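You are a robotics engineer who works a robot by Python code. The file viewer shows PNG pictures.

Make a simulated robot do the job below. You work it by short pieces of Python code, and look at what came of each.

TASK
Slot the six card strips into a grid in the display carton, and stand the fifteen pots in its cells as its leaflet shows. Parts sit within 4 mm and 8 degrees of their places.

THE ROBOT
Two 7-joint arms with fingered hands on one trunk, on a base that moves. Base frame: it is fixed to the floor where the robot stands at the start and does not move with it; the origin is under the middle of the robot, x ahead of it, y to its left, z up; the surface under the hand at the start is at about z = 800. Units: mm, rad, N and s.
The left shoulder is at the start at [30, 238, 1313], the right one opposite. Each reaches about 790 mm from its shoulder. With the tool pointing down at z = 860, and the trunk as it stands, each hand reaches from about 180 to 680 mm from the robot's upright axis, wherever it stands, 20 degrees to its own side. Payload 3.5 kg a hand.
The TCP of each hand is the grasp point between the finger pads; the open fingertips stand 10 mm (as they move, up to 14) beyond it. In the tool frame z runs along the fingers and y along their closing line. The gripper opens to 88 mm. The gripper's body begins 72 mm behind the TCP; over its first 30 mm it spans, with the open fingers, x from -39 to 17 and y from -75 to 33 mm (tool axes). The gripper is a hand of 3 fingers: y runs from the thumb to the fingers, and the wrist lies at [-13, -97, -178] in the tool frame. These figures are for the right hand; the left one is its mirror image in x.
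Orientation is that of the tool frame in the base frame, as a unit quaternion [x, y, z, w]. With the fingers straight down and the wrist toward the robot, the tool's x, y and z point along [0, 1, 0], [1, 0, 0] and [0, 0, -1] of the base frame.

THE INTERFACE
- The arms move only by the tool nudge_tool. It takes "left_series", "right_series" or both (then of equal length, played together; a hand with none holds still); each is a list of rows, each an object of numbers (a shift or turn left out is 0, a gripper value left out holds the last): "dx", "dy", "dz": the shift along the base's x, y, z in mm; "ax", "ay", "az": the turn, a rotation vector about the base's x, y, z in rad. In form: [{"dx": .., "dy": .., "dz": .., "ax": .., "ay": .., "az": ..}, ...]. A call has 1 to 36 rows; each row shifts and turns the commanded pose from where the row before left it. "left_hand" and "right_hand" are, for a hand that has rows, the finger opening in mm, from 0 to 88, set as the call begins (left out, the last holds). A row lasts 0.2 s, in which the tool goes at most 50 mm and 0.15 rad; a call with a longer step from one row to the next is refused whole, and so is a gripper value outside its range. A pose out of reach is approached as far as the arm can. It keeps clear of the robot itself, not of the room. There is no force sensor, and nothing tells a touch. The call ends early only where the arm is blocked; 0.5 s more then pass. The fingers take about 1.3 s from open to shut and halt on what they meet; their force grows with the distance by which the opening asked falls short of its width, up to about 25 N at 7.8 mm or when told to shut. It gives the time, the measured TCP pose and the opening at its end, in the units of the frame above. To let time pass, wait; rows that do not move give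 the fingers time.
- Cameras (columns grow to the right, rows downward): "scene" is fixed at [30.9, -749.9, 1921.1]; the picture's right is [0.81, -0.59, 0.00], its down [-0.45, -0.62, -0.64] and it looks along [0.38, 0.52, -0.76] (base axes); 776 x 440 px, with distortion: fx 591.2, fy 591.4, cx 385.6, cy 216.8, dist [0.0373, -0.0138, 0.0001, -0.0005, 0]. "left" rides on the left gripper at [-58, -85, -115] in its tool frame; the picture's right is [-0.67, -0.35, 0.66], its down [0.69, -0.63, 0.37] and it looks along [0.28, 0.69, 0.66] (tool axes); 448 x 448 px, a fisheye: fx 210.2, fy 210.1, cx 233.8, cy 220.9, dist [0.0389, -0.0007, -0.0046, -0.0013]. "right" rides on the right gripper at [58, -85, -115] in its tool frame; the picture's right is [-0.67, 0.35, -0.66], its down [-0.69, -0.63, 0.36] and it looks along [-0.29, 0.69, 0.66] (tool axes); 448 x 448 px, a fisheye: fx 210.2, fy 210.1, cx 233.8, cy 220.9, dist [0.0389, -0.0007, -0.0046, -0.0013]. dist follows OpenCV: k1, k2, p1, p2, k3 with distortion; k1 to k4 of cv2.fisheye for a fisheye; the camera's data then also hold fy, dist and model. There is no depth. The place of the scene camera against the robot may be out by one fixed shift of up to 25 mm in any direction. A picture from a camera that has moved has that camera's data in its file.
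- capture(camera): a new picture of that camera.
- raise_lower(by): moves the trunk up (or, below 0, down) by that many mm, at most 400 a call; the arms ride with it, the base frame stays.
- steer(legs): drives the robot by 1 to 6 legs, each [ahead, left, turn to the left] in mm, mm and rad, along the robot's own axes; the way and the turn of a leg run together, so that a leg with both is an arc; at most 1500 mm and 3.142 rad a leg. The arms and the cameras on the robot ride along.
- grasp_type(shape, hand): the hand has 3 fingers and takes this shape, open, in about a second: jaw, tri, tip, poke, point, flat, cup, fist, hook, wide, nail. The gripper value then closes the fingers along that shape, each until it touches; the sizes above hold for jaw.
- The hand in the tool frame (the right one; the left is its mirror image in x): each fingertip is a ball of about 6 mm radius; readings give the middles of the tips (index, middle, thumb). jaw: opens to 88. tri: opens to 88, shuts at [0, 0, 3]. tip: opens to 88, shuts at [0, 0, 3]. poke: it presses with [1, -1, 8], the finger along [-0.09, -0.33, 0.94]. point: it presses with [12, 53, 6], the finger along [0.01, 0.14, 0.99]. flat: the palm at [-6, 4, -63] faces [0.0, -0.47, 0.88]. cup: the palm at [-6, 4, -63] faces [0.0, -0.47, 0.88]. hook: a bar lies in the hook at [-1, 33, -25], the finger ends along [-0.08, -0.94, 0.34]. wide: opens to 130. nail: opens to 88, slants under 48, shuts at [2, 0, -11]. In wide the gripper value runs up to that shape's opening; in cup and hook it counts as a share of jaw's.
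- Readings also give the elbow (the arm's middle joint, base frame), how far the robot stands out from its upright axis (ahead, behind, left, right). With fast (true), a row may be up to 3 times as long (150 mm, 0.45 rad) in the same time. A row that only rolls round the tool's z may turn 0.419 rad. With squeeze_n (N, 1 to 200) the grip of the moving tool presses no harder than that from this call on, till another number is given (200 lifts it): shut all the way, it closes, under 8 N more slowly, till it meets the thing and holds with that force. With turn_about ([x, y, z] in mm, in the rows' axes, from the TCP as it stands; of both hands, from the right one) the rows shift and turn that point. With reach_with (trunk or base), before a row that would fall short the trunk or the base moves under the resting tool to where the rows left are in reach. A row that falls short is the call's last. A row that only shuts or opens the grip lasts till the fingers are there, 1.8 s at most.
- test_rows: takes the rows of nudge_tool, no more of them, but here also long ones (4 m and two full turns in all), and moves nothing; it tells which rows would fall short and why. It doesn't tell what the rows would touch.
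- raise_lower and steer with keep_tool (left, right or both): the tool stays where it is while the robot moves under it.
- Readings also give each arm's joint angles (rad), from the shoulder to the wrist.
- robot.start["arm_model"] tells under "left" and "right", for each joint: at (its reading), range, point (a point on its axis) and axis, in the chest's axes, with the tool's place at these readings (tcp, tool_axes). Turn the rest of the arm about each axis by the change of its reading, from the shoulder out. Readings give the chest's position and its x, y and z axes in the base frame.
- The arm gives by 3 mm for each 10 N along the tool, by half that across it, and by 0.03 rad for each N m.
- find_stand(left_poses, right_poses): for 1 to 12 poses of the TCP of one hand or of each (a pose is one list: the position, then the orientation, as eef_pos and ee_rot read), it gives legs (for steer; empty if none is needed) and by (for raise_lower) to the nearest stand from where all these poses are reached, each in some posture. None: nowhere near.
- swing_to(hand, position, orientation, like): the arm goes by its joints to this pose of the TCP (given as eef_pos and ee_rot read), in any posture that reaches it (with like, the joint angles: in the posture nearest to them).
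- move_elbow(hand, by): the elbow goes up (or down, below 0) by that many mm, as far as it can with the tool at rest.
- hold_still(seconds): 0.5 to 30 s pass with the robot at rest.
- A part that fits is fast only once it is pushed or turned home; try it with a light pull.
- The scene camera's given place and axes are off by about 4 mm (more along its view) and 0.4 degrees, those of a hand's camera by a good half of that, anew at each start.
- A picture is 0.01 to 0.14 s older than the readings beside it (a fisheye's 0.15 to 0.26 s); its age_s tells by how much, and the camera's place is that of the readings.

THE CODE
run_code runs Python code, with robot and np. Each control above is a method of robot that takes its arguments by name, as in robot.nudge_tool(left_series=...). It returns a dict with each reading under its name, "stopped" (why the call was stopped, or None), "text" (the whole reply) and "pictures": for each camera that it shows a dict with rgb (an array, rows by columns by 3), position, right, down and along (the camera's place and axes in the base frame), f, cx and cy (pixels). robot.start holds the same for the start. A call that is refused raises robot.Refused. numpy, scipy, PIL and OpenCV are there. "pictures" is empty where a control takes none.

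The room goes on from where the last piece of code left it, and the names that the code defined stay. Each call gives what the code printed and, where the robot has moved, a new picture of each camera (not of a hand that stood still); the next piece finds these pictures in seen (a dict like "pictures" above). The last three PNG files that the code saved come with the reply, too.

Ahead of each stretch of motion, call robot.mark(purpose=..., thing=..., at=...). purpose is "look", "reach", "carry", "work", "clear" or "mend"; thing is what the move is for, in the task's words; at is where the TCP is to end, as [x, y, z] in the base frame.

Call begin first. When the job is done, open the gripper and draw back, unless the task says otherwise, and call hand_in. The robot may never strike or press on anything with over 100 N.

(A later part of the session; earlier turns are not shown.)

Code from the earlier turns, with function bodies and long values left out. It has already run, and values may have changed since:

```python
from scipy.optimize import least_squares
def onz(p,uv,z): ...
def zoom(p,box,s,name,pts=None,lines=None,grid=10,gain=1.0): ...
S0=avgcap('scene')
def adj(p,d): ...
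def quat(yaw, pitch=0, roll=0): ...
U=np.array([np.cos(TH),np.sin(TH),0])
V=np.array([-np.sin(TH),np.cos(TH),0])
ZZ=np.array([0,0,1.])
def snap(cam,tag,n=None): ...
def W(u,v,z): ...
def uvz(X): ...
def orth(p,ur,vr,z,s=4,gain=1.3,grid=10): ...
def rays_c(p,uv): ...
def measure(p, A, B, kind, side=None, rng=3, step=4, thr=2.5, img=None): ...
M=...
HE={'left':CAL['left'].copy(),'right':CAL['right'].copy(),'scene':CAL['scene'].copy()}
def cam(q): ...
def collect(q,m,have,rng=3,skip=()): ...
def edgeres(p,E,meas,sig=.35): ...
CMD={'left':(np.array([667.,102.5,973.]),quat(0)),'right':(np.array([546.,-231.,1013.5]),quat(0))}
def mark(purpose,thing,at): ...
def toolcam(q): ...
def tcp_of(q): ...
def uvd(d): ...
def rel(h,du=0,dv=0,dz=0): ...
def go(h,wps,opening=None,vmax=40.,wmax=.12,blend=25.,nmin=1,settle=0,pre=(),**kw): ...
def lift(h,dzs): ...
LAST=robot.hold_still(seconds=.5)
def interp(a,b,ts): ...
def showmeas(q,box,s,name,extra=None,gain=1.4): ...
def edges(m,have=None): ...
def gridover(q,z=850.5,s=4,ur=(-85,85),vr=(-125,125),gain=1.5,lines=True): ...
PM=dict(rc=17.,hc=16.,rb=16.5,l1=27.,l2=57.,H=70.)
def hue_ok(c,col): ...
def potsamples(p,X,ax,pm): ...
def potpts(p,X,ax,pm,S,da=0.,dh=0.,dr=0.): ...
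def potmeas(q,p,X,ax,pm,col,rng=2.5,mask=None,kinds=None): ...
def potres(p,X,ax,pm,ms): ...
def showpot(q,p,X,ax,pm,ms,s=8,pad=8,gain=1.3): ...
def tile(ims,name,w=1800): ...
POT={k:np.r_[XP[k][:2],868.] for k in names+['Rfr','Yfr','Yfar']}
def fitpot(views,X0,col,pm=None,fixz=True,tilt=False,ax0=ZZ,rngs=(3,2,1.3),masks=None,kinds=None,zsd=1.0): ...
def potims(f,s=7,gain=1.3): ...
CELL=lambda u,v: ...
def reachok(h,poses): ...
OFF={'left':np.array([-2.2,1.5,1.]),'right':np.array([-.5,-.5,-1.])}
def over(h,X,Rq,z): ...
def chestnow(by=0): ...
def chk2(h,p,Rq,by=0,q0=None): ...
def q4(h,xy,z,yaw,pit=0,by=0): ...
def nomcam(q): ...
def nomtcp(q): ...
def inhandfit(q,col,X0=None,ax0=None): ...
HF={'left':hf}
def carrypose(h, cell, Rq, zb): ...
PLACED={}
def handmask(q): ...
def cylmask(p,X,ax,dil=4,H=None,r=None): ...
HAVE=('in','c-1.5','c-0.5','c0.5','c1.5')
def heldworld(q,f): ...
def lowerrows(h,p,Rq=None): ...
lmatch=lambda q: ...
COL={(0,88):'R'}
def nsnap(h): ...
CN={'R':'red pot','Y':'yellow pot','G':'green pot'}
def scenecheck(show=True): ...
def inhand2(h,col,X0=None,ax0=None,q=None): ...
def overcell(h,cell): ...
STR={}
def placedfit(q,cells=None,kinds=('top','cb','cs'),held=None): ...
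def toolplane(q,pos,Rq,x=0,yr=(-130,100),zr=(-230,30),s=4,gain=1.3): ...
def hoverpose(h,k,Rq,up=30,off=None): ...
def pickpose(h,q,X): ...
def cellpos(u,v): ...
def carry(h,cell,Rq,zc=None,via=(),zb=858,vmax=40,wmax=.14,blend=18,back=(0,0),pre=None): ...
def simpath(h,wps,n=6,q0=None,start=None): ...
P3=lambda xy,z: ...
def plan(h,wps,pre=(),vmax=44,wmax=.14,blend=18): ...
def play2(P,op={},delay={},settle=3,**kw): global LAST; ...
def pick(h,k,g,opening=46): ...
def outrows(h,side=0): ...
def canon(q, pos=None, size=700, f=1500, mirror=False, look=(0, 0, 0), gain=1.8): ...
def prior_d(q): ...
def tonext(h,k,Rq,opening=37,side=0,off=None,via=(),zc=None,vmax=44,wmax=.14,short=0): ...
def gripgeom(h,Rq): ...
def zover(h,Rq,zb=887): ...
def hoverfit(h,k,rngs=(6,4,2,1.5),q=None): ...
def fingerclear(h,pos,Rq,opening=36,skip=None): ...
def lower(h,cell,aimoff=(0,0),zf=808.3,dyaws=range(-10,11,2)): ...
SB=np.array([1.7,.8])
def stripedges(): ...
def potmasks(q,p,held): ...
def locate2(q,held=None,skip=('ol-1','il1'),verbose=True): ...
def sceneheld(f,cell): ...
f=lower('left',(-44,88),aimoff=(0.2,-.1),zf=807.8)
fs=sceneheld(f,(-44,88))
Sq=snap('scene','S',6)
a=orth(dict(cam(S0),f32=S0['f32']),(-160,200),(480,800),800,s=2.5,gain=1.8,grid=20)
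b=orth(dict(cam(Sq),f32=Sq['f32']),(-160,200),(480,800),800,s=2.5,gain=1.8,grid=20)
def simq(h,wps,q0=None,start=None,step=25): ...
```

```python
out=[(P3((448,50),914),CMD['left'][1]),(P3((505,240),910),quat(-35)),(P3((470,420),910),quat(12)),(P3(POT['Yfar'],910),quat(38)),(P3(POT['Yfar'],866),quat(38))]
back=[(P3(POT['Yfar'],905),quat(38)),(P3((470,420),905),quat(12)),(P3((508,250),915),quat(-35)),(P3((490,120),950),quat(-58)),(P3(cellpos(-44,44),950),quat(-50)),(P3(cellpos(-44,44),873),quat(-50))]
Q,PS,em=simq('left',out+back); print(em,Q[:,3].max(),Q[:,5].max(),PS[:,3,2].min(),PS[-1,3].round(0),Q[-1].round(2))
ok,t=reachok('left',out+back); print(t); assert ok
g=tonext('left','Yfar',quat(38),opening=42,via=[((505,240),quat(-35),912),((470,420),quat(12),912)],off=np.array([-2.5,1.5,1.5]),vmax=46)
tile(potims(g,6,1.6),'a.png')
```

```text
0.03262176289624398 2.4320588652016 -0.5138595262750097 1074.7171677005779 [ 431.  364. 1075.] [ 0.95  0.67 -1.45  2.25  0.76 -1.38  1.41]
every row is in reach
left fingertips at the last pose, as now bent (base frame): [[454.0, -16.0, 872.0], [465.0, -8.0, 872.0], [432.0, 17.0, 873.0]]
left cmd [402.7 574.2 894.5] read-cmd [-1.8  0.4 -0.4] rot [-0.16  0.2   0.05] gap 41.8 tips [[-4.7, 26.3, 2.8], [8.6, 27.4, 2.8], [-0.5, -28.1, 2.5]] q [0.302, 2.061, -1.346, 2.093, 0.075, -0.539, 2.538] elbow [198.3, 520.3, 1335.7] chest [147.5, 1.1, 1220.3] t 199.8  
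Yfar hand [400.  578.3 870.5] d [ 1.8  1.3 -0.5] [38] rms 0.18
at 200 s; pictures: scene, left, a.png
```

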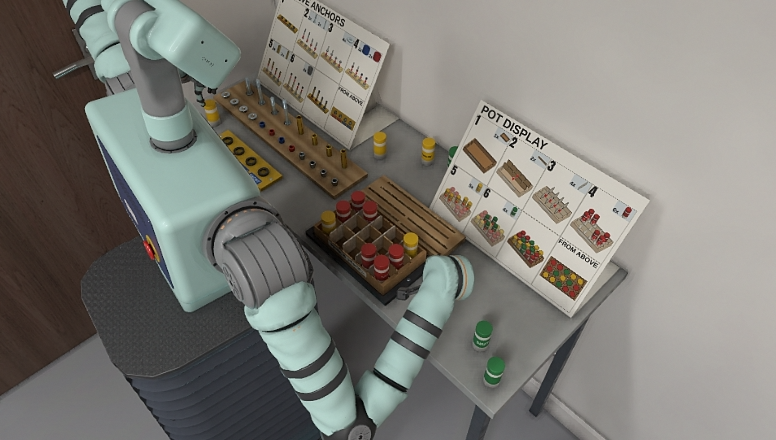

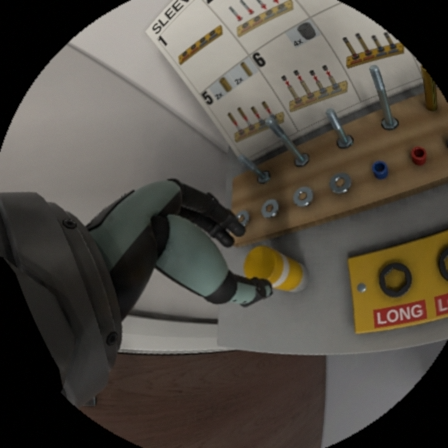

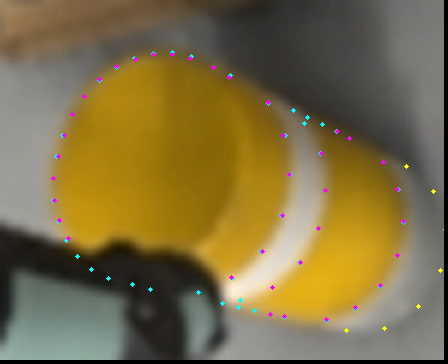

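```python
def carry(h,cell,Rq,zc=None,via=(),zb=860,vmax=40,wmax=.14,blend=16,back=(0,0),z0=None):
    p=carrypose(h,cell,Rq,zb); p0,R0_=CMD[h]; zc=zc or p[2]+6
    mark('carry',CN[HF[h]['col']],carrypose(h,cell,Rq,809))
    go(h,[(np.r_[rel(h,*back)[:2],z0 or zc],R0_)]+[(np.r_[v[0],v[2] if len(v)>2 else zc],v[1]) for v in via]+[(np.r_[p[:2],zc],Rq),(p,Rq)],settle=3,wmax=wmax,vmax=vmax,blend=blend,pre=lift(h,[6]))
    return overcell(h,cell)
q,ims=scenecheck()
f0=pick('left','Yfar',g,opening=None)
OFF['left']=np.array([-2.6,1.6,1.2]); Rq=quat(-50)
f=carry('left',(-44,44),Rq,zc=zover('left',Rq,888),z0=908,via=[((470,420),quat(12),912),((508,250),quat(-35),925),((488,120),quat(-55))],vmax=44,zb=862)
placedfit(f['q'],held=f); fs=sceneheld(f,(-44,44))
tile([showmeas(f['q'],(170,90,448,420),3,None,gain=1.8)]+potims(f,7,1.8)+potims(fs),'a.png')
```

```text
(0, 88) R [2.  1.7] [26] 0.21; (44, 44) R [2.2 1.1] [27] 0.22; (44, 88) R [ 3.5 -0.1] [25] 0.28; (-44, -44) R [3.2 0.4] [26] 0.17; (0, -88) R [1.3 0.7] [26] 0.17; (-44, -88) R [1.6 1.7] [25] 0.23; (44, -88) Y [3.5 1.3] [26] 0.25; (-44, 88) Y [0.3 1.3] [28] 0.24; 
 in hand [ 1.3  0.1 -5.3] tilt [0.7 0.1] [31] rms 0.25 gap 25.3
left cmd [451.7  -5.  925.5] read-cmd [-2.9  2.4  4. ] rot [ 0.11  0.04 -0.01] gap 25.0 tips [[-5.5, 19.3, 2.9], [9.4, 18.6, 3.2], [-0.4, -20.8, 3.2]] q [1.052, 0.686, -1.365, 2.37, 0.967, -1.529, 1.492] elbow [450.8, 363.3, 1105.7] chest [147.4, -0.1, 1221.3] t 207.8  
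 in hand [ 1.2 -0.7 -5.3] tilt [-0.4 -0.1] [26] rms 0.24 gap 25.0
  L87 vis-cmd [-3.2  2.1  3.1] read-cmd [-2.5  2.8  4. ] rot [ 0.2  0.1 -0. ] rms 0.44 edges 11 strips 3 pots 8
 top [-0.5, 0.6, 933.8] foot [-0.2, 0.9, 863.8]
(0, 88) R [0.9, 0.9] [12] 0.25; (44, 44) R [0.5, 0.9] [0] 0.00; (44, 88) R [1.6, -1.5] [17] 0.25; (-44, -44) R [2.3, -1.2] [28] 0.32; (0, -88) R [-0.2, -0.0] [26] 0.21; (-44, -88) R [0.5, 0.7] [24] 0.20; (44, -88) Y [2.0, 0.2] [17] 0.08; (-44, 88) Y [-0.8, 0.5] [15] 0.25; 
  scene: mid [-0.7  0.1] [42] 0.25
at 208 s; pictures: scene, left, a.png
```

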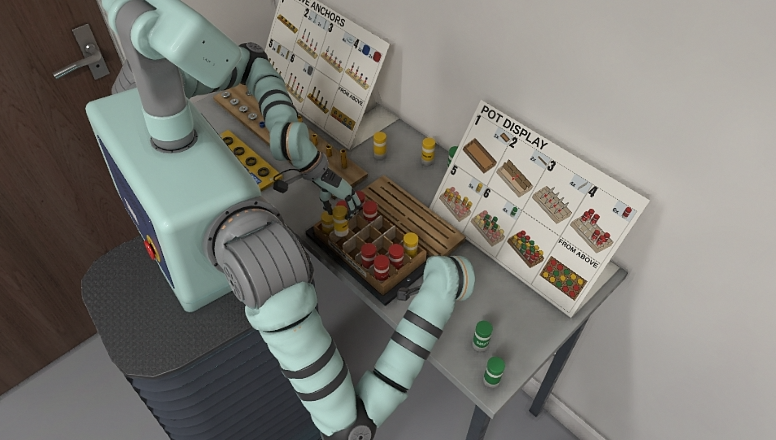

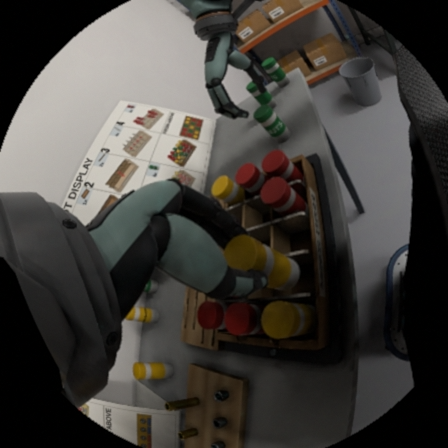

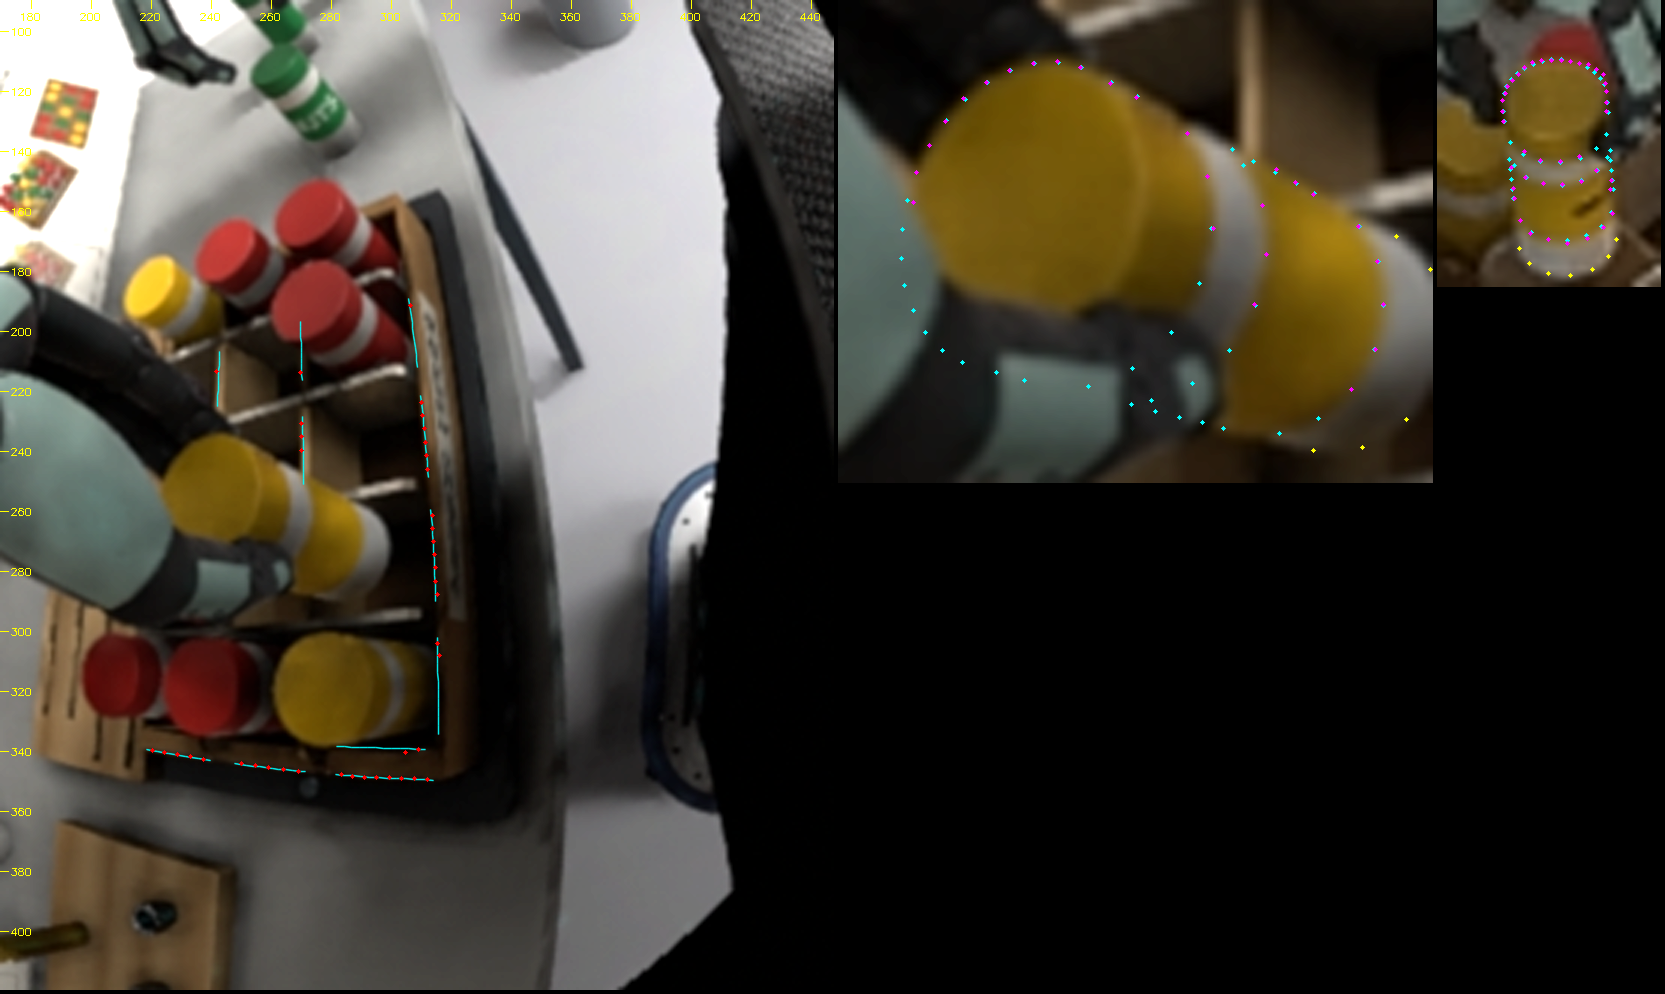

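```python
PLACED[(-44,88)]=W(-45,88.5,878.7)
f=lower('left',(-44,44),aimoff=(0.2,-.1),zf=807.8)
assert f['top'][2]<881.5
g=tonext('left','Yb1',quat(-20),opening=38,off=np.array([-1.,2.5,2.]))
q,ims=scenecheck()
f0=pick('left','Yb1',g,opening=45)
OFF['left']=np.array([-3,1.6,1.8]); Rq=quat(-37)
f=carry('left',(0,0),Rq,zc=zover('left',Rq,888),vmax=44,zb=862,back=(-12,-10))
placedfit(f['q'],held=f); fs=sceneheld(f,(0,0))
tile([showmeas(f['q'],(170,90,448,420),3,None,gain=1.8)]+potims(f,7,1.8)+potims(fs),'a.png')
```

```text
tilt 0.4 dyaw 0 clear [37.1 43.   4.7] shift [  0.5  -1.4 -56. ] read-cmd z 4.0 -> 5.7
 in hand [ 1.8 -0.4 -5.7] tilt [ 0.3 -0.5] [24] rms 0.34 gap 25.5
  L88 vis-cmd [-2.8  3.1  4.4] read-cmd [-3.2  3.2  5.7] rot [ 0.1 -0.1 -0. ] rms 0.44 edges 10 strips 2 pots 9
 top [1.1, 0.3, 879.5] foot [1.1, -0.3, 809.5]
left cmd [701.7 192.8 894. ] read-cmd [-1.7  4.   2.2] rot [ 0.22  0.29 -0.2 ] gap 37.1 tips [[-5.0, 24.2, 2.8], [10.0, 25.7, 3.4], [0.4, -26.0, 3.1]] q [1.058, 1.007, -1.239, 1.679, 1.117, -0.932, 1.025] elbow [419.5, 437.9, 1156.1] chest [147.9, -0.3, 1219.3] t 214.3  
Yb1 hand [701.  199.2 870.6] d [ 0.3  1.5 -0.4] [36] rms 0.19
(0, 88) R [1.9 1.7] [26] 0.31; (44, 44) R [2.3 1. ] [27] 0.22; (44, 88) R [ 3.5 -0.1] [25] 0.22; (-44, -44) R [3.3 0.5] [27] 0.24; (0, -88) R [1.3 0.8] [26] 0.19; (-44, -88) R [1.6 1.6] [25] 0.23; (44, -88) Y [3.6 1.1] [24] 0.22; (-44, 88) Y [0.2 1.4] [28] 0.32; (-44, 44) Y [2.7 1.1] [27] 0.20; 
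 in hand [ 3.9 -0.9 -5.8] tilt [ 0.3 -0.2] [27] rms 0.14 gap 26.4
left cmd [500.3 -44.8 924.4] read-cmd [-3.4  3.8  2.1] rot [-0.15  0.31 -0.02] gap 24.9 tips [[-4.8, 17.4, 3.2], [9.6, 19.8, 4.2], [-0.5, -19.2, 2.7]] q [1.185, 0.539, -1.4, 2.157, 1.011, -1.599, 1.745] elbow [478.2, 308.6, 1119.1] chest [148.0, -1.4, 1219.3] t 220.7  
 in hand [ 4.2 -0.1 -6.1] tilt [ 1.  -0.4] [28] rms 0.23 gap 24.9
  L91 vis-cmd [-3.4  2.9  0.5] read-cmd [-2.8  4.2  2.1] rot [-0.1  0.3 -0. ] rms 0.42 edges 10 strips 6 pots 11
 top [0.2, 1.1, 931.0] foot [-0.7, -0.2, 861.0]
(0, 88) R [0.8, 0.5] [27] 0.20; (44, 44) R [0.8, 0.0] [12] 0.23; (44, 88) R [1.8, -1.2] [27] 0.28; (-44, -44) R [2.3, -1.1] [27] 0.20; (0, -88) R [-0.1, -0.1] [27] 0.21; (-44, -88) R [0.4, 0.9] [23] 0.18; (44, -88) Y [2.0, -0.1] [24] 0.21; (-44, 88) Y [-1.2, 0.1] [23] 0.25; (-44, 44) Y [1.7, 0.2] [27] 0.25; 
  scene: mid [-0.1  0. ] [45] 0.20
at 221 s; pictures: scene, left, a.png
```

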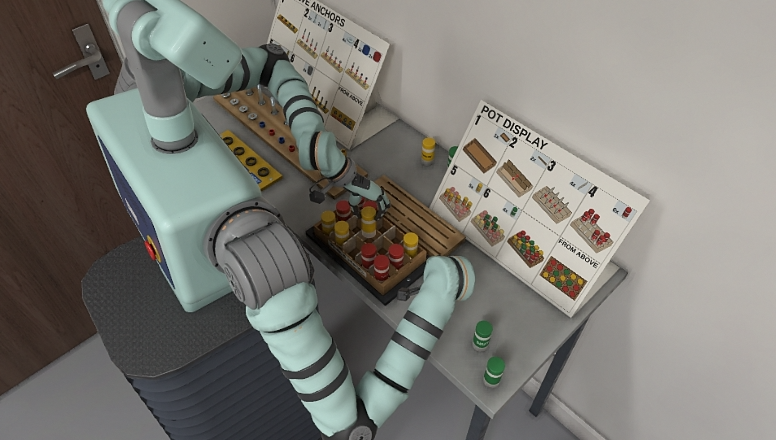

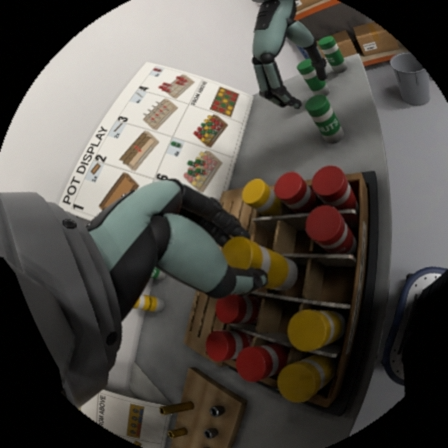

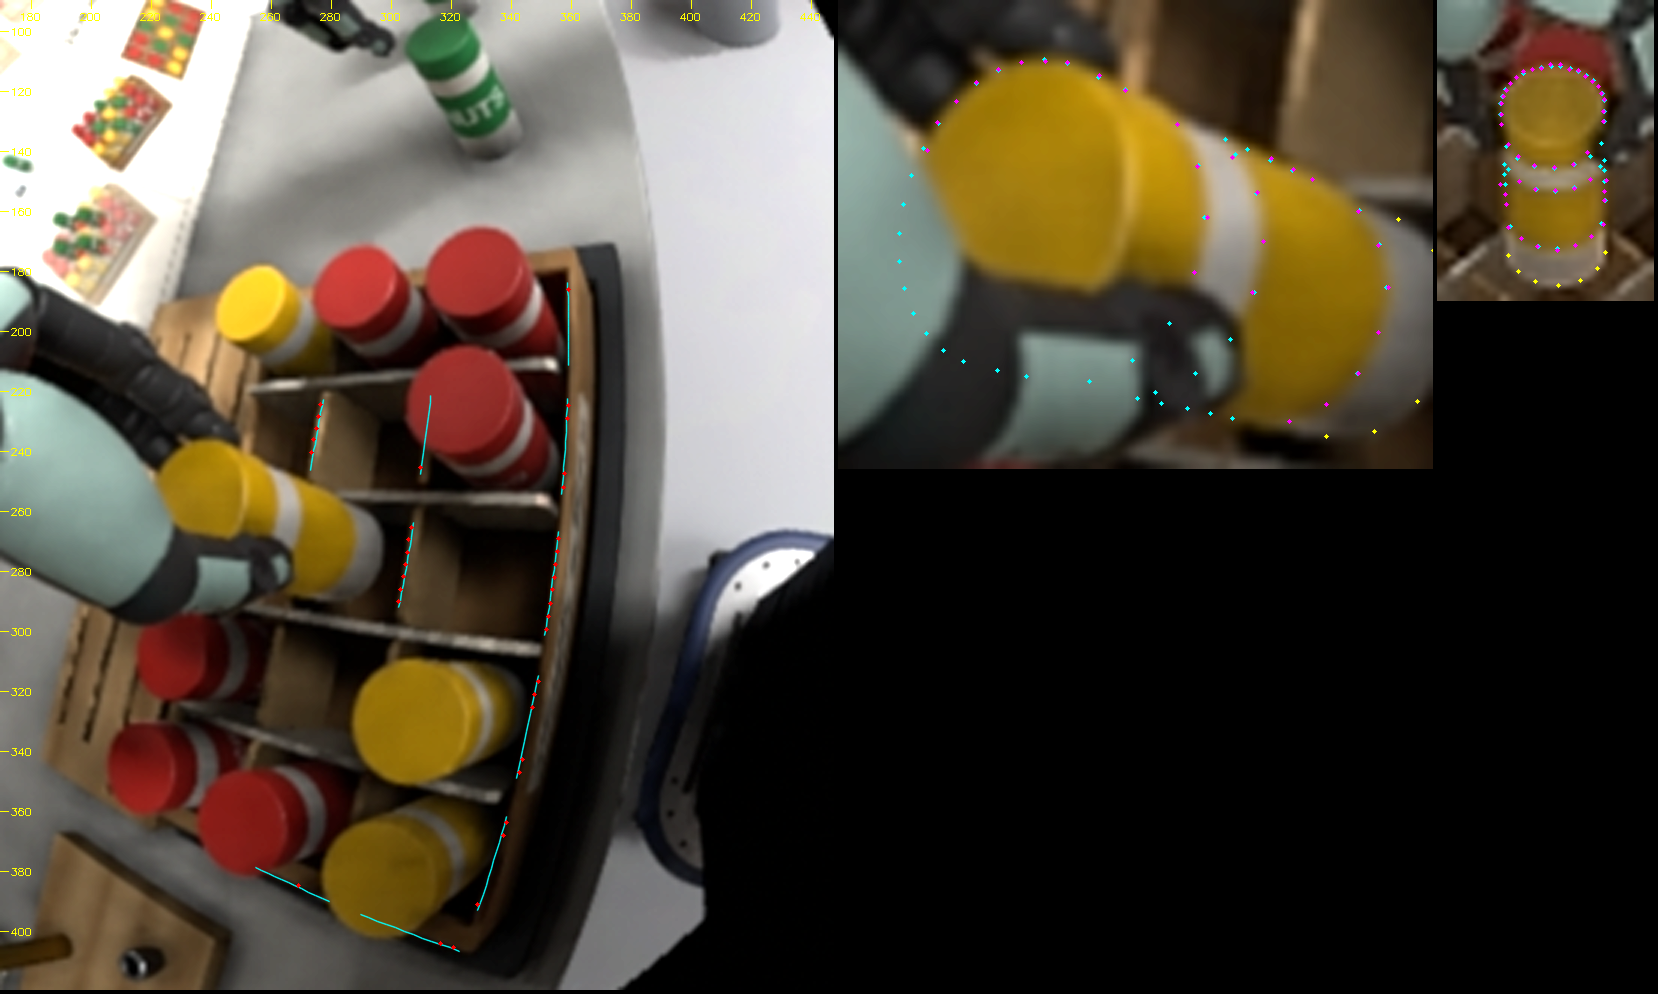

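```python
PLACED[(-44,44)]=W(-42.7,44.2,878.7); PLACED[(-44,-44)]=W(-42.2,-44.7,878.7)
f=lower('left',(0,0),aimoff=(0,-.1),zf=808.1)
assert f['top'][2]<881.5
POT['Yb2'][:2]+=[.6,.8]
g=tonext('left','Yb2',quat(-22),opening=43,off=np.array([-1.,3,2.]))
q,ims=scenecheck()
f0=pick('left','Yb2',g,opening=None)
OFF['left']=np.array([-3,2.2,1.5]); Rq=quat(-25)
f=carry('left',(44,-44),Rq,vmax=44,zb=860,back=(-15,0),via=[(W(165,45,0)[:2],Rq)])
placedfit(f['q'],held=f); fs=sceneheld(f,(44,-44))
tile([showmeas(f['q'],(170,130,448,448),3,None,gain=1.8)]+potims(f,7,1.8)+potims(fs),'a.png')
```

```text
tilt 1.3 dyaw 0 clear [35.2 39.8 10.9] shift [  0.3  -0.5 -52.9] read-cmd z 2.1 -> 2.7
 in hand [ 4.3  0.8 -5.7] tilt [-1.2 -0. ] [19] rms 0.16 gap 24.9
  L92 vis-cmd [-3.8  1.9  1.9] read-cmd [-3.5  2.3  2.7] rot [ 0.   0.4 -0.1] rms 0.57 edges 8 strips 4 pots 11
 top [0.8, -1.0, 879.0] foot [1.4, 0.0, 809.0]
left cmd [791.4 100.7 894. ] read-cmd [-3.1  3.8  0.9] rot [ 0.16 -0.03  0.4 ] gap 42.8 tips [[-4.9, 27.1, 3.0], [8.6, 27.9, 4.3], [0.1, -29.8, 2.6]] q [1.248, 0.611, -1.292, 1.136, 1.274, -0.883, 0.803] elbow [481.1, 325.6, 1147.2] chest [148.5, -1.6, 1219.6] t 227.0  
Yb2 hand [791.1 106.1 870.5] d [ 0.5  0.  -0.6] [37] rms 0.22
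(0, 88) R [1.8 1.8] [25] 0.19; (44, 44) R [2.3 1.1] [27] 0.22; (44, 88) R [ 3.3 -0.1] [24] 0.16; (-44, -44) R [3.2 0.4] [27] 0.27; (0, -88) R [1.2 0.7] [26] 0.19; (-44, -88) R [1.6 1.6] [25] 0.23; (44, -88) Y [3.8 1.1] [23] 0.20; (-44, 88) Y [0.2 1.4] [27] 0.23; (-44, 44) Y [2.7 1.2] [27] 0.19; (0, 0) Y [2.3 1. ] [26] 0.23; 
 in hand [ 3.  -2.5 -5.5] tilt [0.1 0.7] [28] rms 0.20 gap 26.6
left cmd [553.3 -83.2 923. ] read-cmd [-1.8  2.8  1.8] rot [ 0.16 -0.04  0.35] gap 24.3 tips [[-4.9, 16.4, 2.9], [9.5, 17.6, 4.1], [0.5, -21.7, 3.7]] q [1.283, 0.387, -1.401, 1.885, 1.068, -1.637, 1.894] elbow [490.2, 255.7, 1135.7] chest [147.4, -1.5, 1220.6] t 232.2  
 in hand [ 3. -2. -6.] tilt [ 2.2 -1. ] [30] rms 0.29 gap 24.3
  L95 vis-cmd [-0.7  3.3  1.7] read-cmd [-1.4  3.   1.8] rot [-0.  -0.5  0.4] rms 0.52 edges 15 strips 7 pots 11
 top [3.1, 0.6, 930.7] foot [3.3, -2.3, 860.8]
(0, 88) R [0.3, -0.4] [28] 0.30; (44, 44) R [0.2, 0.1] [28] 0.23; (44, 88) R [1.4, -1.6] [26] 0.18; (-44, -44) R [1.6, -1.1] [17] 0.32; (0, -88) R [-0.1, -0.1] [26] 0.21; (-44, -88) R [0.3, 0.8] [23] 0.36; (44, -88) Y [2.0, -0.0] [27] 0.25; (-44, 88) Y [-0.5, 6.8] [6] 0.32; (-44, 44) Y [1.3, -0.6] [28] 0.21; (0, 0) Y [0.7, -0.8] [28] 0.20; 
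  scene: mid [ 3.5 -0.8] [44] 0.30
at 232 s; pictures: scene, left, a.png
```

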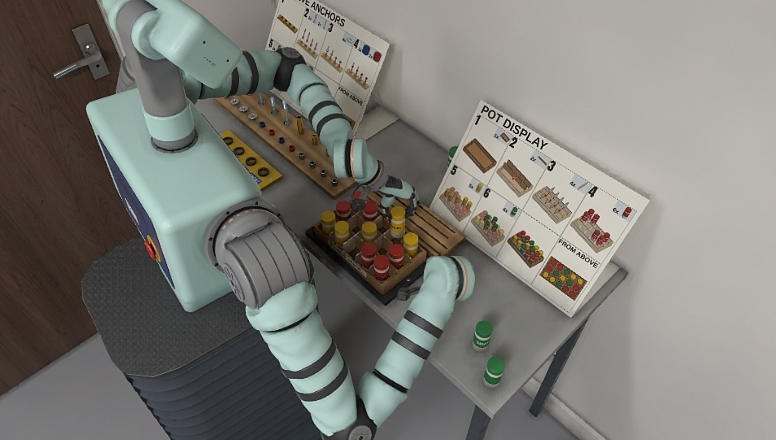

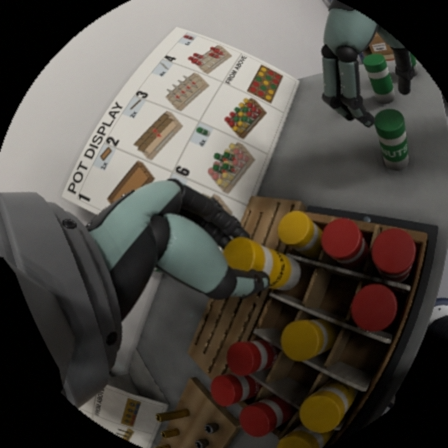

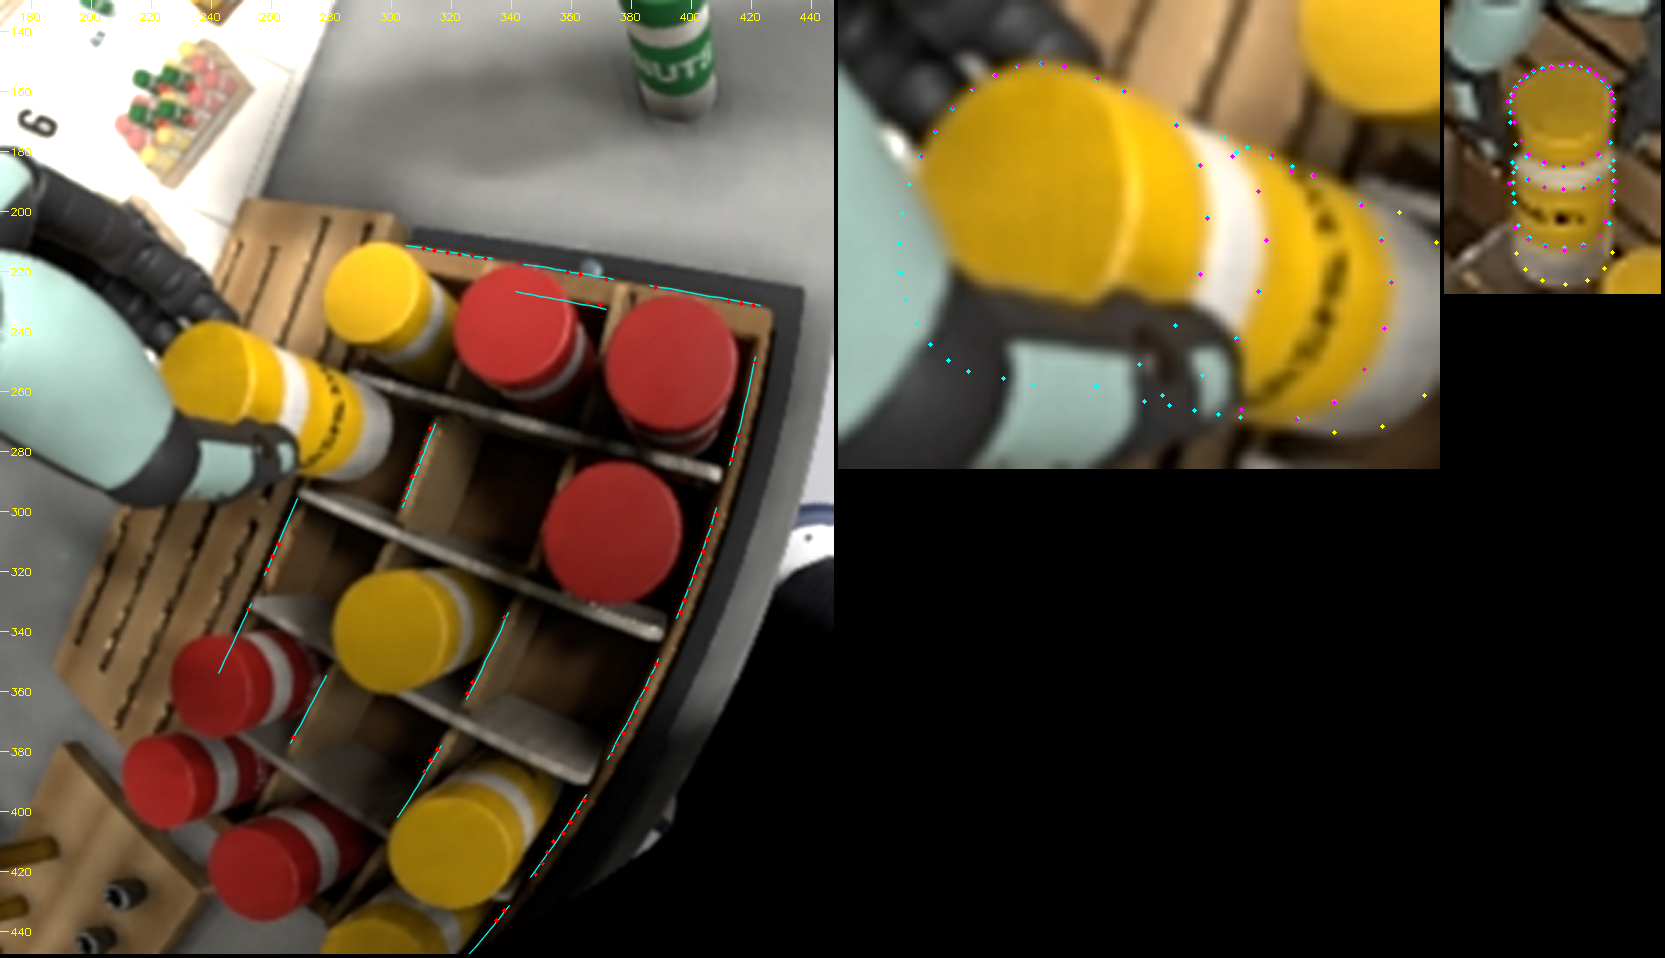

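```python
PLACED[(0,0)]=W(.7,-.3,878.7)
f=lower('left',(44,-44),aimoff=(-.3,-.1),zf=808.1)
tile([showmeas(f['q'],(170,130,448,448),3,None,gain=1.8)]+potims(f,7,1.8),'a.png')
SPH=np.array([(9.5,43.5,-26,7.5),(-5,37.5,-26,7.5),(9.5,35,-10,7),(-5,33,-10,7),(9.5,26.5,3,6),(-5,26,3,6),(-7,26,-62,9),(9,26,-66,9),(16,22,-72,9),(13,-50,-125,48),(13,-97,-178,52),(-60,-90,-120,24)])
res=[]
for yaw in (-70,-60,-50,-40,-30):
    for pit in (0,6,10,14):
        for roll in (-20,-14,-8,0,8,14,20):
            Rq=quat(yaw,pit,roll); p=hoverpose('left','Gb',Rq,up=0,off=np.zeros(3)); c=np.array([uvz(a) for a in p+Rq.apply(SPH[:,:3])])
            wall=(379-c[:,0]-SPH[:,3]).min(); lf=(c[:,1]-SPH[:,3]+17).min()
            q,e,ps=chk2('left',p,Rq,0,[1.248,0.611,-1.292,1.136,1.274,-0.883,0.803])
            lean=np.degrees(np.arccos(-Rq.apply([0,0,1])[2]))
            if wall>4.5 and lf>8 and e<1 and q[3]>.45: res.append((round(lean,1),yaw,pit,roll,round(wall,1),round(lf,1),q.round(2).tolist(),ps[3].round(0).tolist(),ps[5].round(0).tolist()))
for r in sorted(res)[:14]: print(r)
```

```text
tilt 2.4 dyaw 0 clear [ 5.9 20.5 14.3] shift [ -3.5   1.5 -52.6] read-cmd z 1.8 -> 4.3
 in hand [ 3.4 -1.7 -6.8] tilt [-0.2  0.5] [23] rms 0.30 gap 25.1
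  L96 vis-cmd [-1.7  1.7  3. ] read-cmd [-2.4  2.   4.3] rot [ 0.1 -0.5  0.6] rms 0.58 edges 12 strips 8 pots 10
 top [-1.0, -0.8, 880.1] foot [-1.1, 2.3, 810.2]
code114:12: RuntimeWarning: invalid value encountered in arccos
  lean=np.degrees(np.arccos(-Rq.apply([0,0,1])[2]))
(np.float64(10.0), -40, 6, 8, np.float64(7.2), np.float64(10.5), [1.26, 0.27, -1.26, 0.6, 1.46, -0.58, 0.01], [485.0, 226.0, 1122.0], [728.0, 103.0, 1031.0])
(np.float64(10.0), -40, 10, 0, np.float64(5.7), np.float64(15.0), [1.22, 0.27, -1.11, 0.53, 1.74, -0.58, -0.32], [481.0, 228.0, 1113.0], [736.0, 130.0, 1023.0])
(np.float64(12.8), -50, 10, 8, np.float64(13.9), np.float64(10.3), [1.21, 0.28, -1.13, 0.56, 1.76, -0.57, -0.52], [481.0, 232.0, 1112.0], [733.0, 128.0, 1021.0])
(np.float64(12.8), -40, 10, 8, np.float64(8.8), np.float64(12.2), [1.24, 0.32, -1.31, 0.7, 1.37, -0.48, 0.1], [484.0, 243.0, 1119.0], [719.0, 111.0, 1021.0])
(np.float64(12.8), -30, 10, 8, np.float64(4.6), np.float64(15.1), [1.24, 0.32, -1.33, 0.76, 1.0, -0.57, 0.64], [484.0, 241.0, 1119.0], [709.0, 91.0, 1022.0])
(np.float64(14.0), -40, 14, 0, np.float64(7.4), np.float64(16.9), [1.18, 0.32, -1.15, 0.62, 1.73, -0.48, -0.33], [478.0, 245.0, 1106.0], [727.0, 137.0, 1013.0])
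(np.float64(15.2), -40, 6, 14, np.float64(9.5), np.float64(8.5), [1.27, 0.29, -1.34, 0.69, 1.2, -0.58, 0.28], [486.0, 230.0, 1124.0], [716.0, 89.0, 1027.0])
(np.float64(15.2), -30, 6, 14, np.float64(4.6), np.float64(10.7), [1.28, 0.26, -1.37, 0.7, 1.0, -0.68, 0.67], [486.0, 220.0, 1125.0], [710.0, 69.0, 1027.0])
(np.float64(16.1), -50, 14, 8, np.float64(15.3), np.float64(12.4), [1.18, 0.32, -1.15, 0.63, 1.79, -0.48, -0.57], [478.0, 246.0, 1105.0], [726.0, 136.0, 1012.0])
(np.float64(16.1), -40, 14, 8, np.float64(10.6), np.float64(14.0), [1.22, 0.37, -1.36, 0.77, 1.25, -0.37, 0.21], [482.0, 256.0, 1117.0], [711.0, 118.0, 1012.0])
(np.float64(16.1), -30, 14, 8, np.float64(6.8), np.float64(16.6), [1.21, 0.35, -1.31, 0.83, 0.81, -0.52, 0.77], [480.0, 253.0, 1111.0], [699.0, 97.0, 1012.0])
(np.float64(17.1), -60, 10, 14, np.float64(21.5), np.float64(8.2), [1.2, 0.27, -1.09, 0.54, 1.85, -0.59, -0.82], [479.0, 232.0, 1109.0], [733.0, 133.0, 1018.0])
(np.float64(17.1), -50, 10, 14, np.float64(16.5), np.float64(8.6), [1.24, 0.33, -1.32, 0.7, 1.5, -0.44, -0.22], [483.0, 246.0, 1118.0], [719.0, 116.0, 1018.0])
(np.float64(17.1), -40, 10, 14, np.float64(11.2), np.float64(10.1), [1.25, 0.33, -1.36, 0.77, 1.05, -0.5, 0.41], [484.0, 245.0, 1120.0], [708.0, 96.0, 1018.0])
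at 234 s; pictures: scene, left, a.png
```

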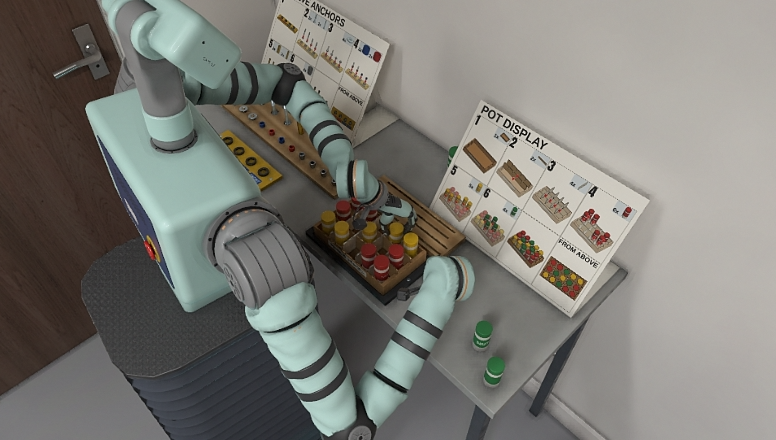

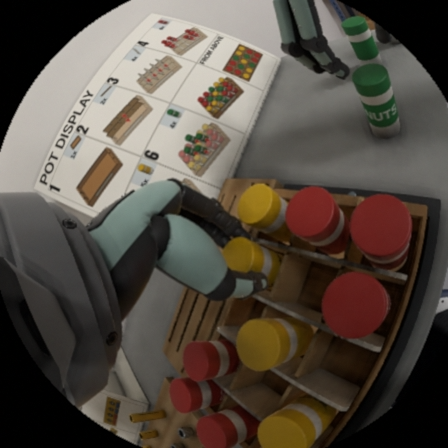

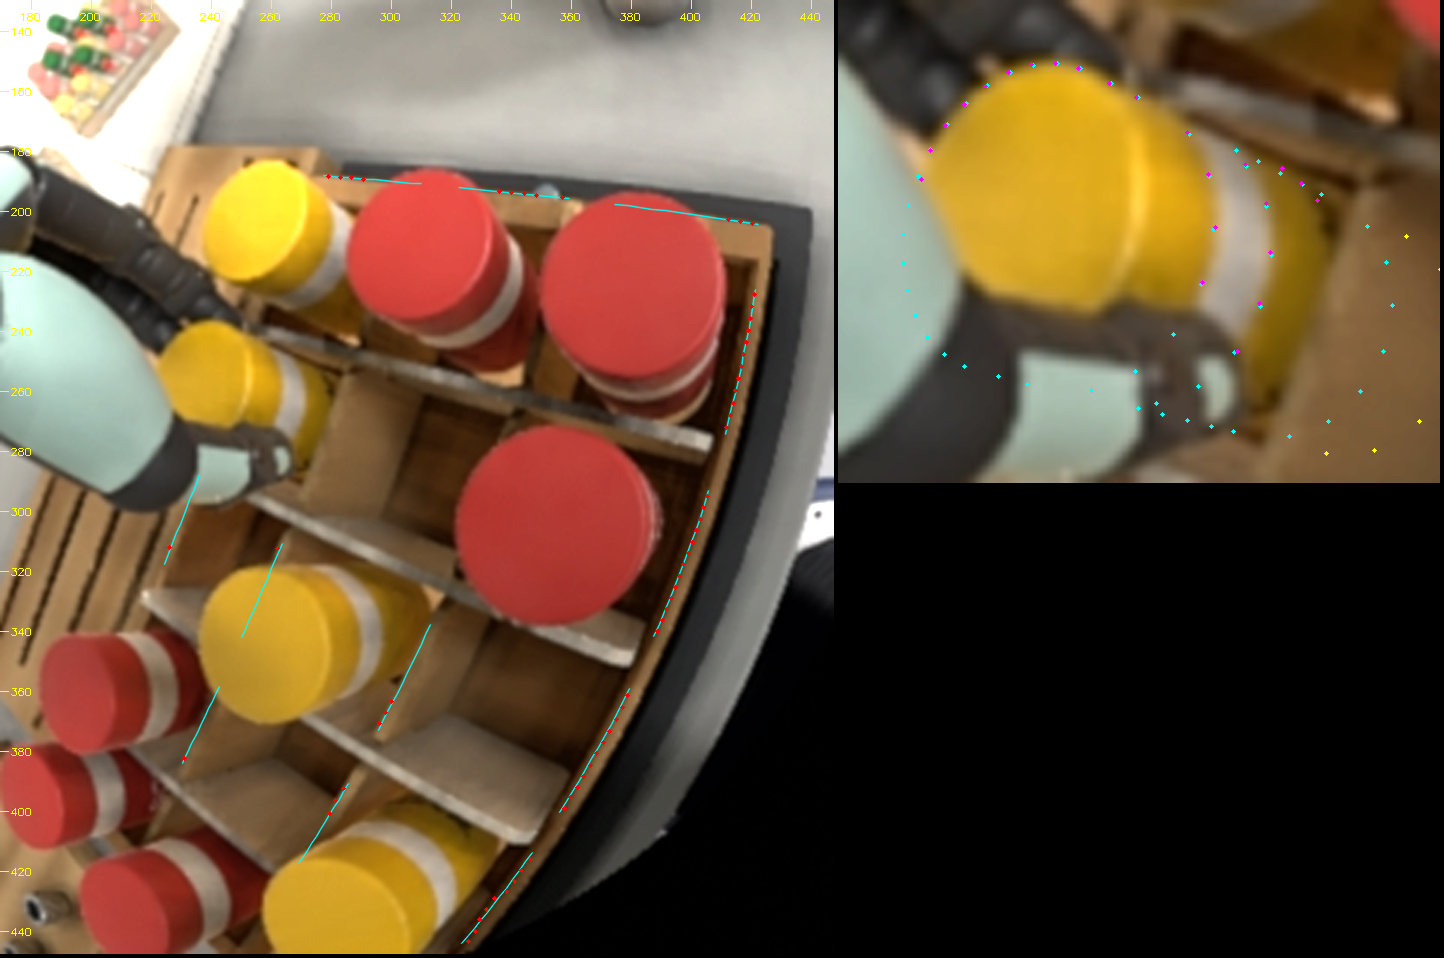

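```python
Rg=quat(-42,10,5)
g=tonext('left','Gb',Rg,opening=40,off=np.array([-1.5,3,1.5]),via=[(W(150,52,0)[:2],quat(-35,6,3)),(W(270,56,0)[:2],Rg)],short=2.5,vmax=42)
q,ims=scenecheck()
tile(potims(g,6,1.6)+ims+[zoom(q,(380,80,500,200),6,None)],'a.png')
```

```text
left cmd [823.   35.6 892.1] read-cmd [-1.1  3.   1.1] rot [ 0.01 -0.09  0.22] gap 39.3 tips [[-4.5, 26.2, 5.2], [9.3, 25.5, 3.4], [-0.2, -27.2, 3.0]] q [1.365, 0.442, -1.529, 0.857, 1.604, -0.435, 0.124] elbow [495.4, 268.7, 1158.5] chest [147.3, -1.1, 1220.1] t 239.2  
Gb hand [825.5  42.2 870.3] d [-0.   1.2 -0.7] [36] rms 0.22
(0, 88) R [2.  1.9] [25] 0.17; (44, 44) R [2.2 1. ] [27] 0.24; (44, 88) R [ 3.3 -0.2] [24] 0.15; (-44, -44) R [3.1 0.3] [27] 0.28; (0, -88) R [1.2 0.7] [26] 0.19; (-44, -88) R [1.6 1.6] [25] 0.22; (44, -88) Y [3.7 1. ] [25] 0.22; (-44, 88) Y [0.2 1.3] [26] 0.24; (-44, 44) Y [2.7 1.2] [27] 0.18; (0, 0) Y [2.3 0.9] [26] 0.23; (44, -44) Y [0.1 1.6] [23] 0.22;
at 239 s; pictures: scene, left, a.png
```

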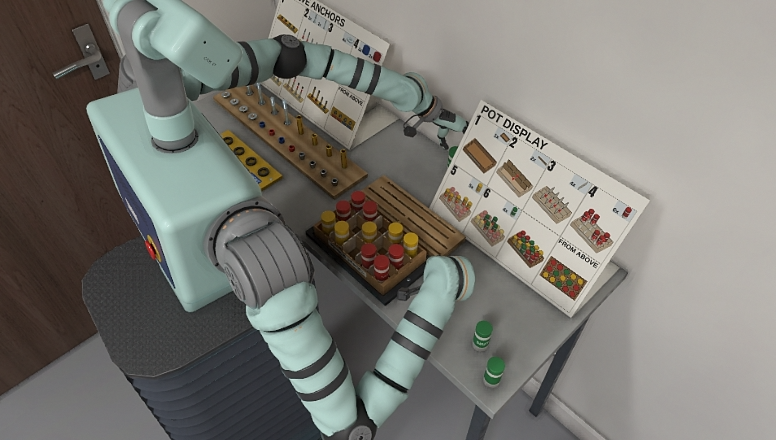

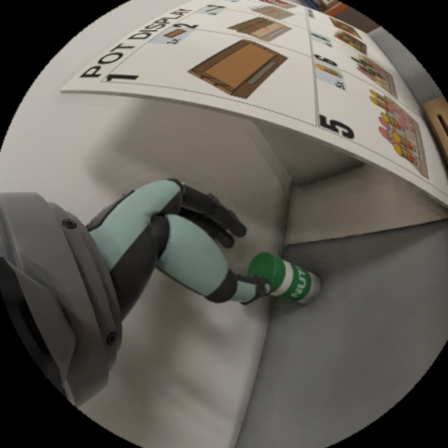

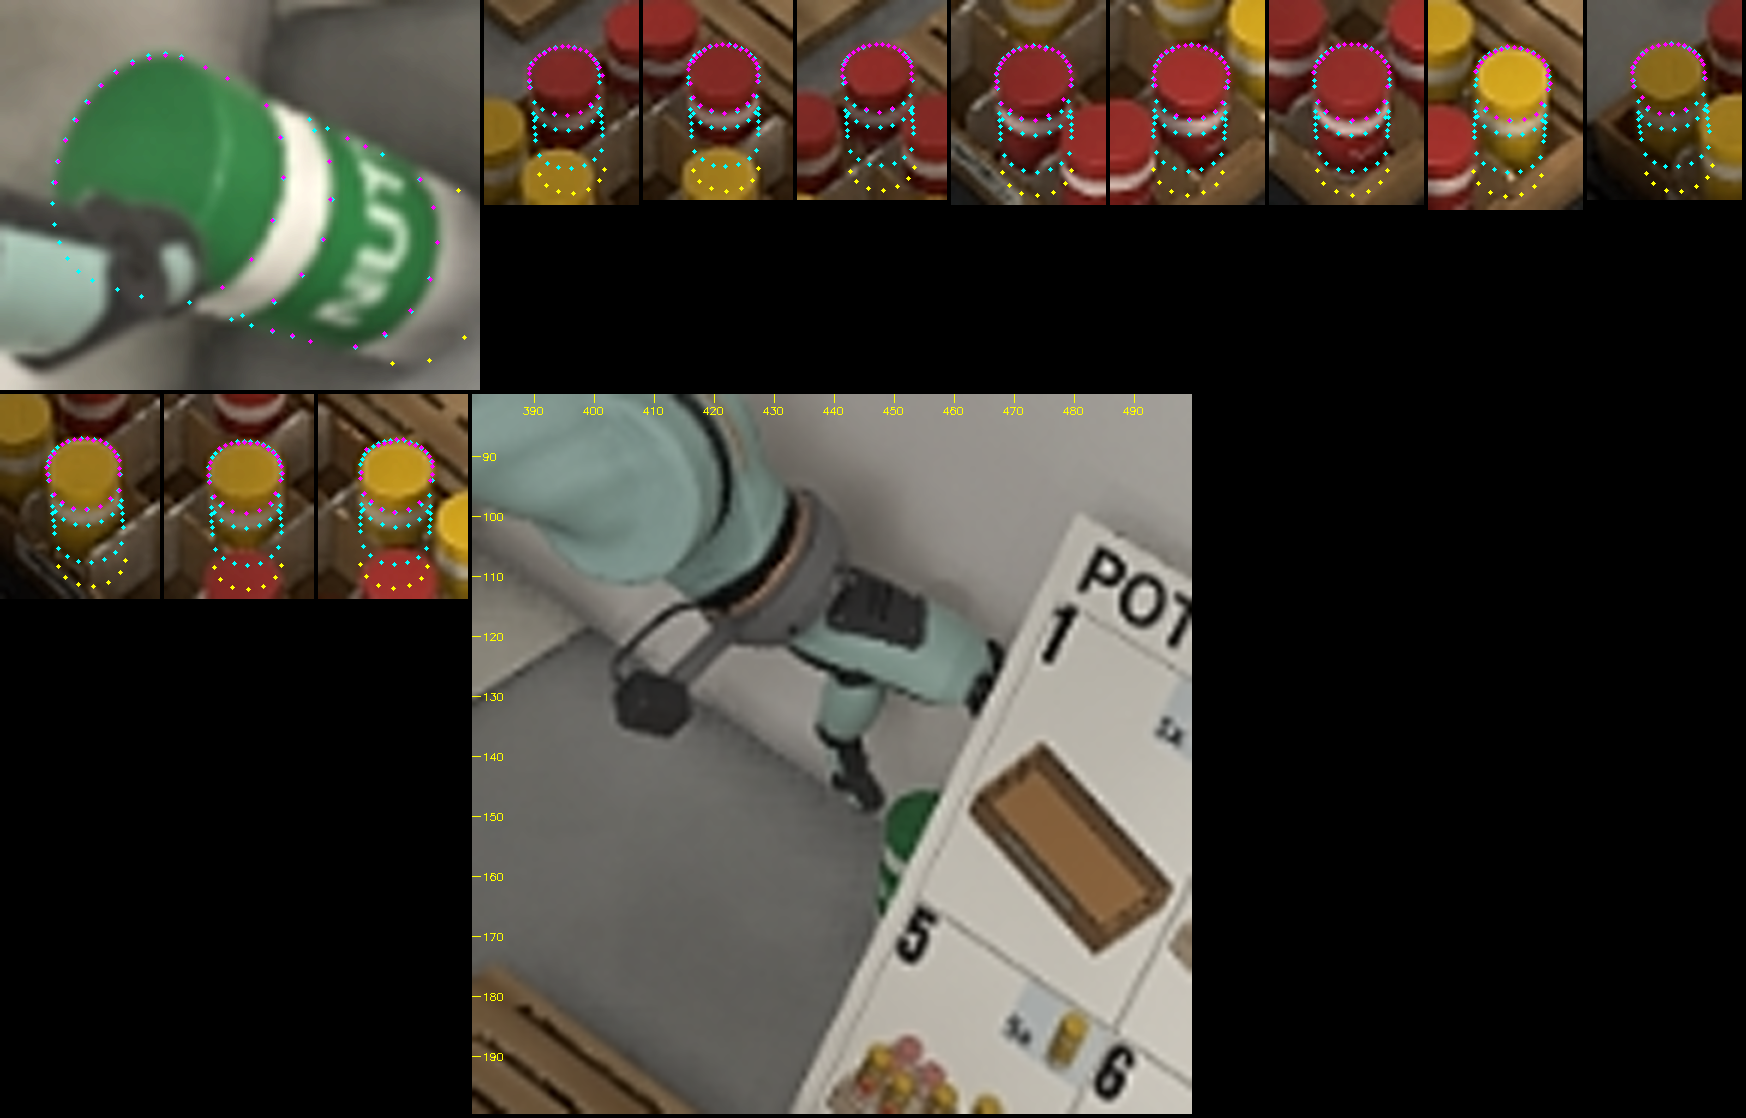

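```python
PLACED[(44,-44)]=W(42.6,-43.3,878.7)
f0=pick('left','Gb',g,opening=43.5)
OFF['left']=np.array([-2.2,2.2,1.5]); Rq=quat(-33,10,5)
f=carry('left',(44,0),Rq,vmax=42,zb=860,back=(-18,14),via=[(W(200,52,0)[:2],Rg),(W(110,8,0)[:2],Rq)])
placedfit(f['q'],held=f); fs=sceneheld(f,(44,0))
tile([showmeas(f['q'],(170,130,448,448),3,None,gain=1.8)]+potims(f,7,1.8)+potims(fs),'a.png')
```

```text
in hand [ 3.5  0.3 -7.1] tilt [5. 9.] [30] rms 0.27 gap 26.0
left cmd [543.1 -37.9 921.1] read-cmd [-2.8  3.2  0.6] rot [ 0.05 -0.14 -0.03] gap 24.8 tips [[-5.3, 17.5, 3.2], [10.5, 17.8, 3.8], [0.1, -21.7, 2.3]] q [1.176, 0.548, -1.461, 2.119, 0.761, -1.614, 1.827] elbow [476.4, 312.1, 1116.3] chest [148.3, -1.2, 1219.4] t 245.2  
 in hand [ 4.2 -0.5 -6.9] tilt [6.6 7.6] [30] rms 0.25 gap 24.8
  L99 vis-cmd [-2.6  2.8  0.3] read-cmd [-2.3  3.5  0.6] rot [ 0.1 -0.3  0.1] rms 0.51 edges 9 strips 7 pots 13
 top [-1.7, 2.6, 928.6] foot [-0.4, -0.7, 858.7]
(0, 88) R [0.8, 0.4] [26] 0.18; (44, 44) R [0.8, 0.3] [19] 0.20; (44, 88) R [2.0, -1.2] [27] 0.21; (-44, -44) R [2.3, -1.1] [28] 0.26; (0, -88) R [0.1, -0.1] [27] 0.24; (-44, -88) R [0.6, 0.9] [23] 0.17; (44, -88) Y [2.3, -0.1] [25] 0.27; (-44, 88) Y [-1.2, -0.3] [14] 0.12; (-44, 44) Y [1.8, 0.1] [26] 0.23; (0, 0) Y [1.0, -0.6] [20] 0.21; (44, -44) Y [-1.8, 0.2] [25] 0.23; 
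  scene: mid [-0.8  0.6] [45] 0.26
at 245 s; pictures: scene, left, a.png
```

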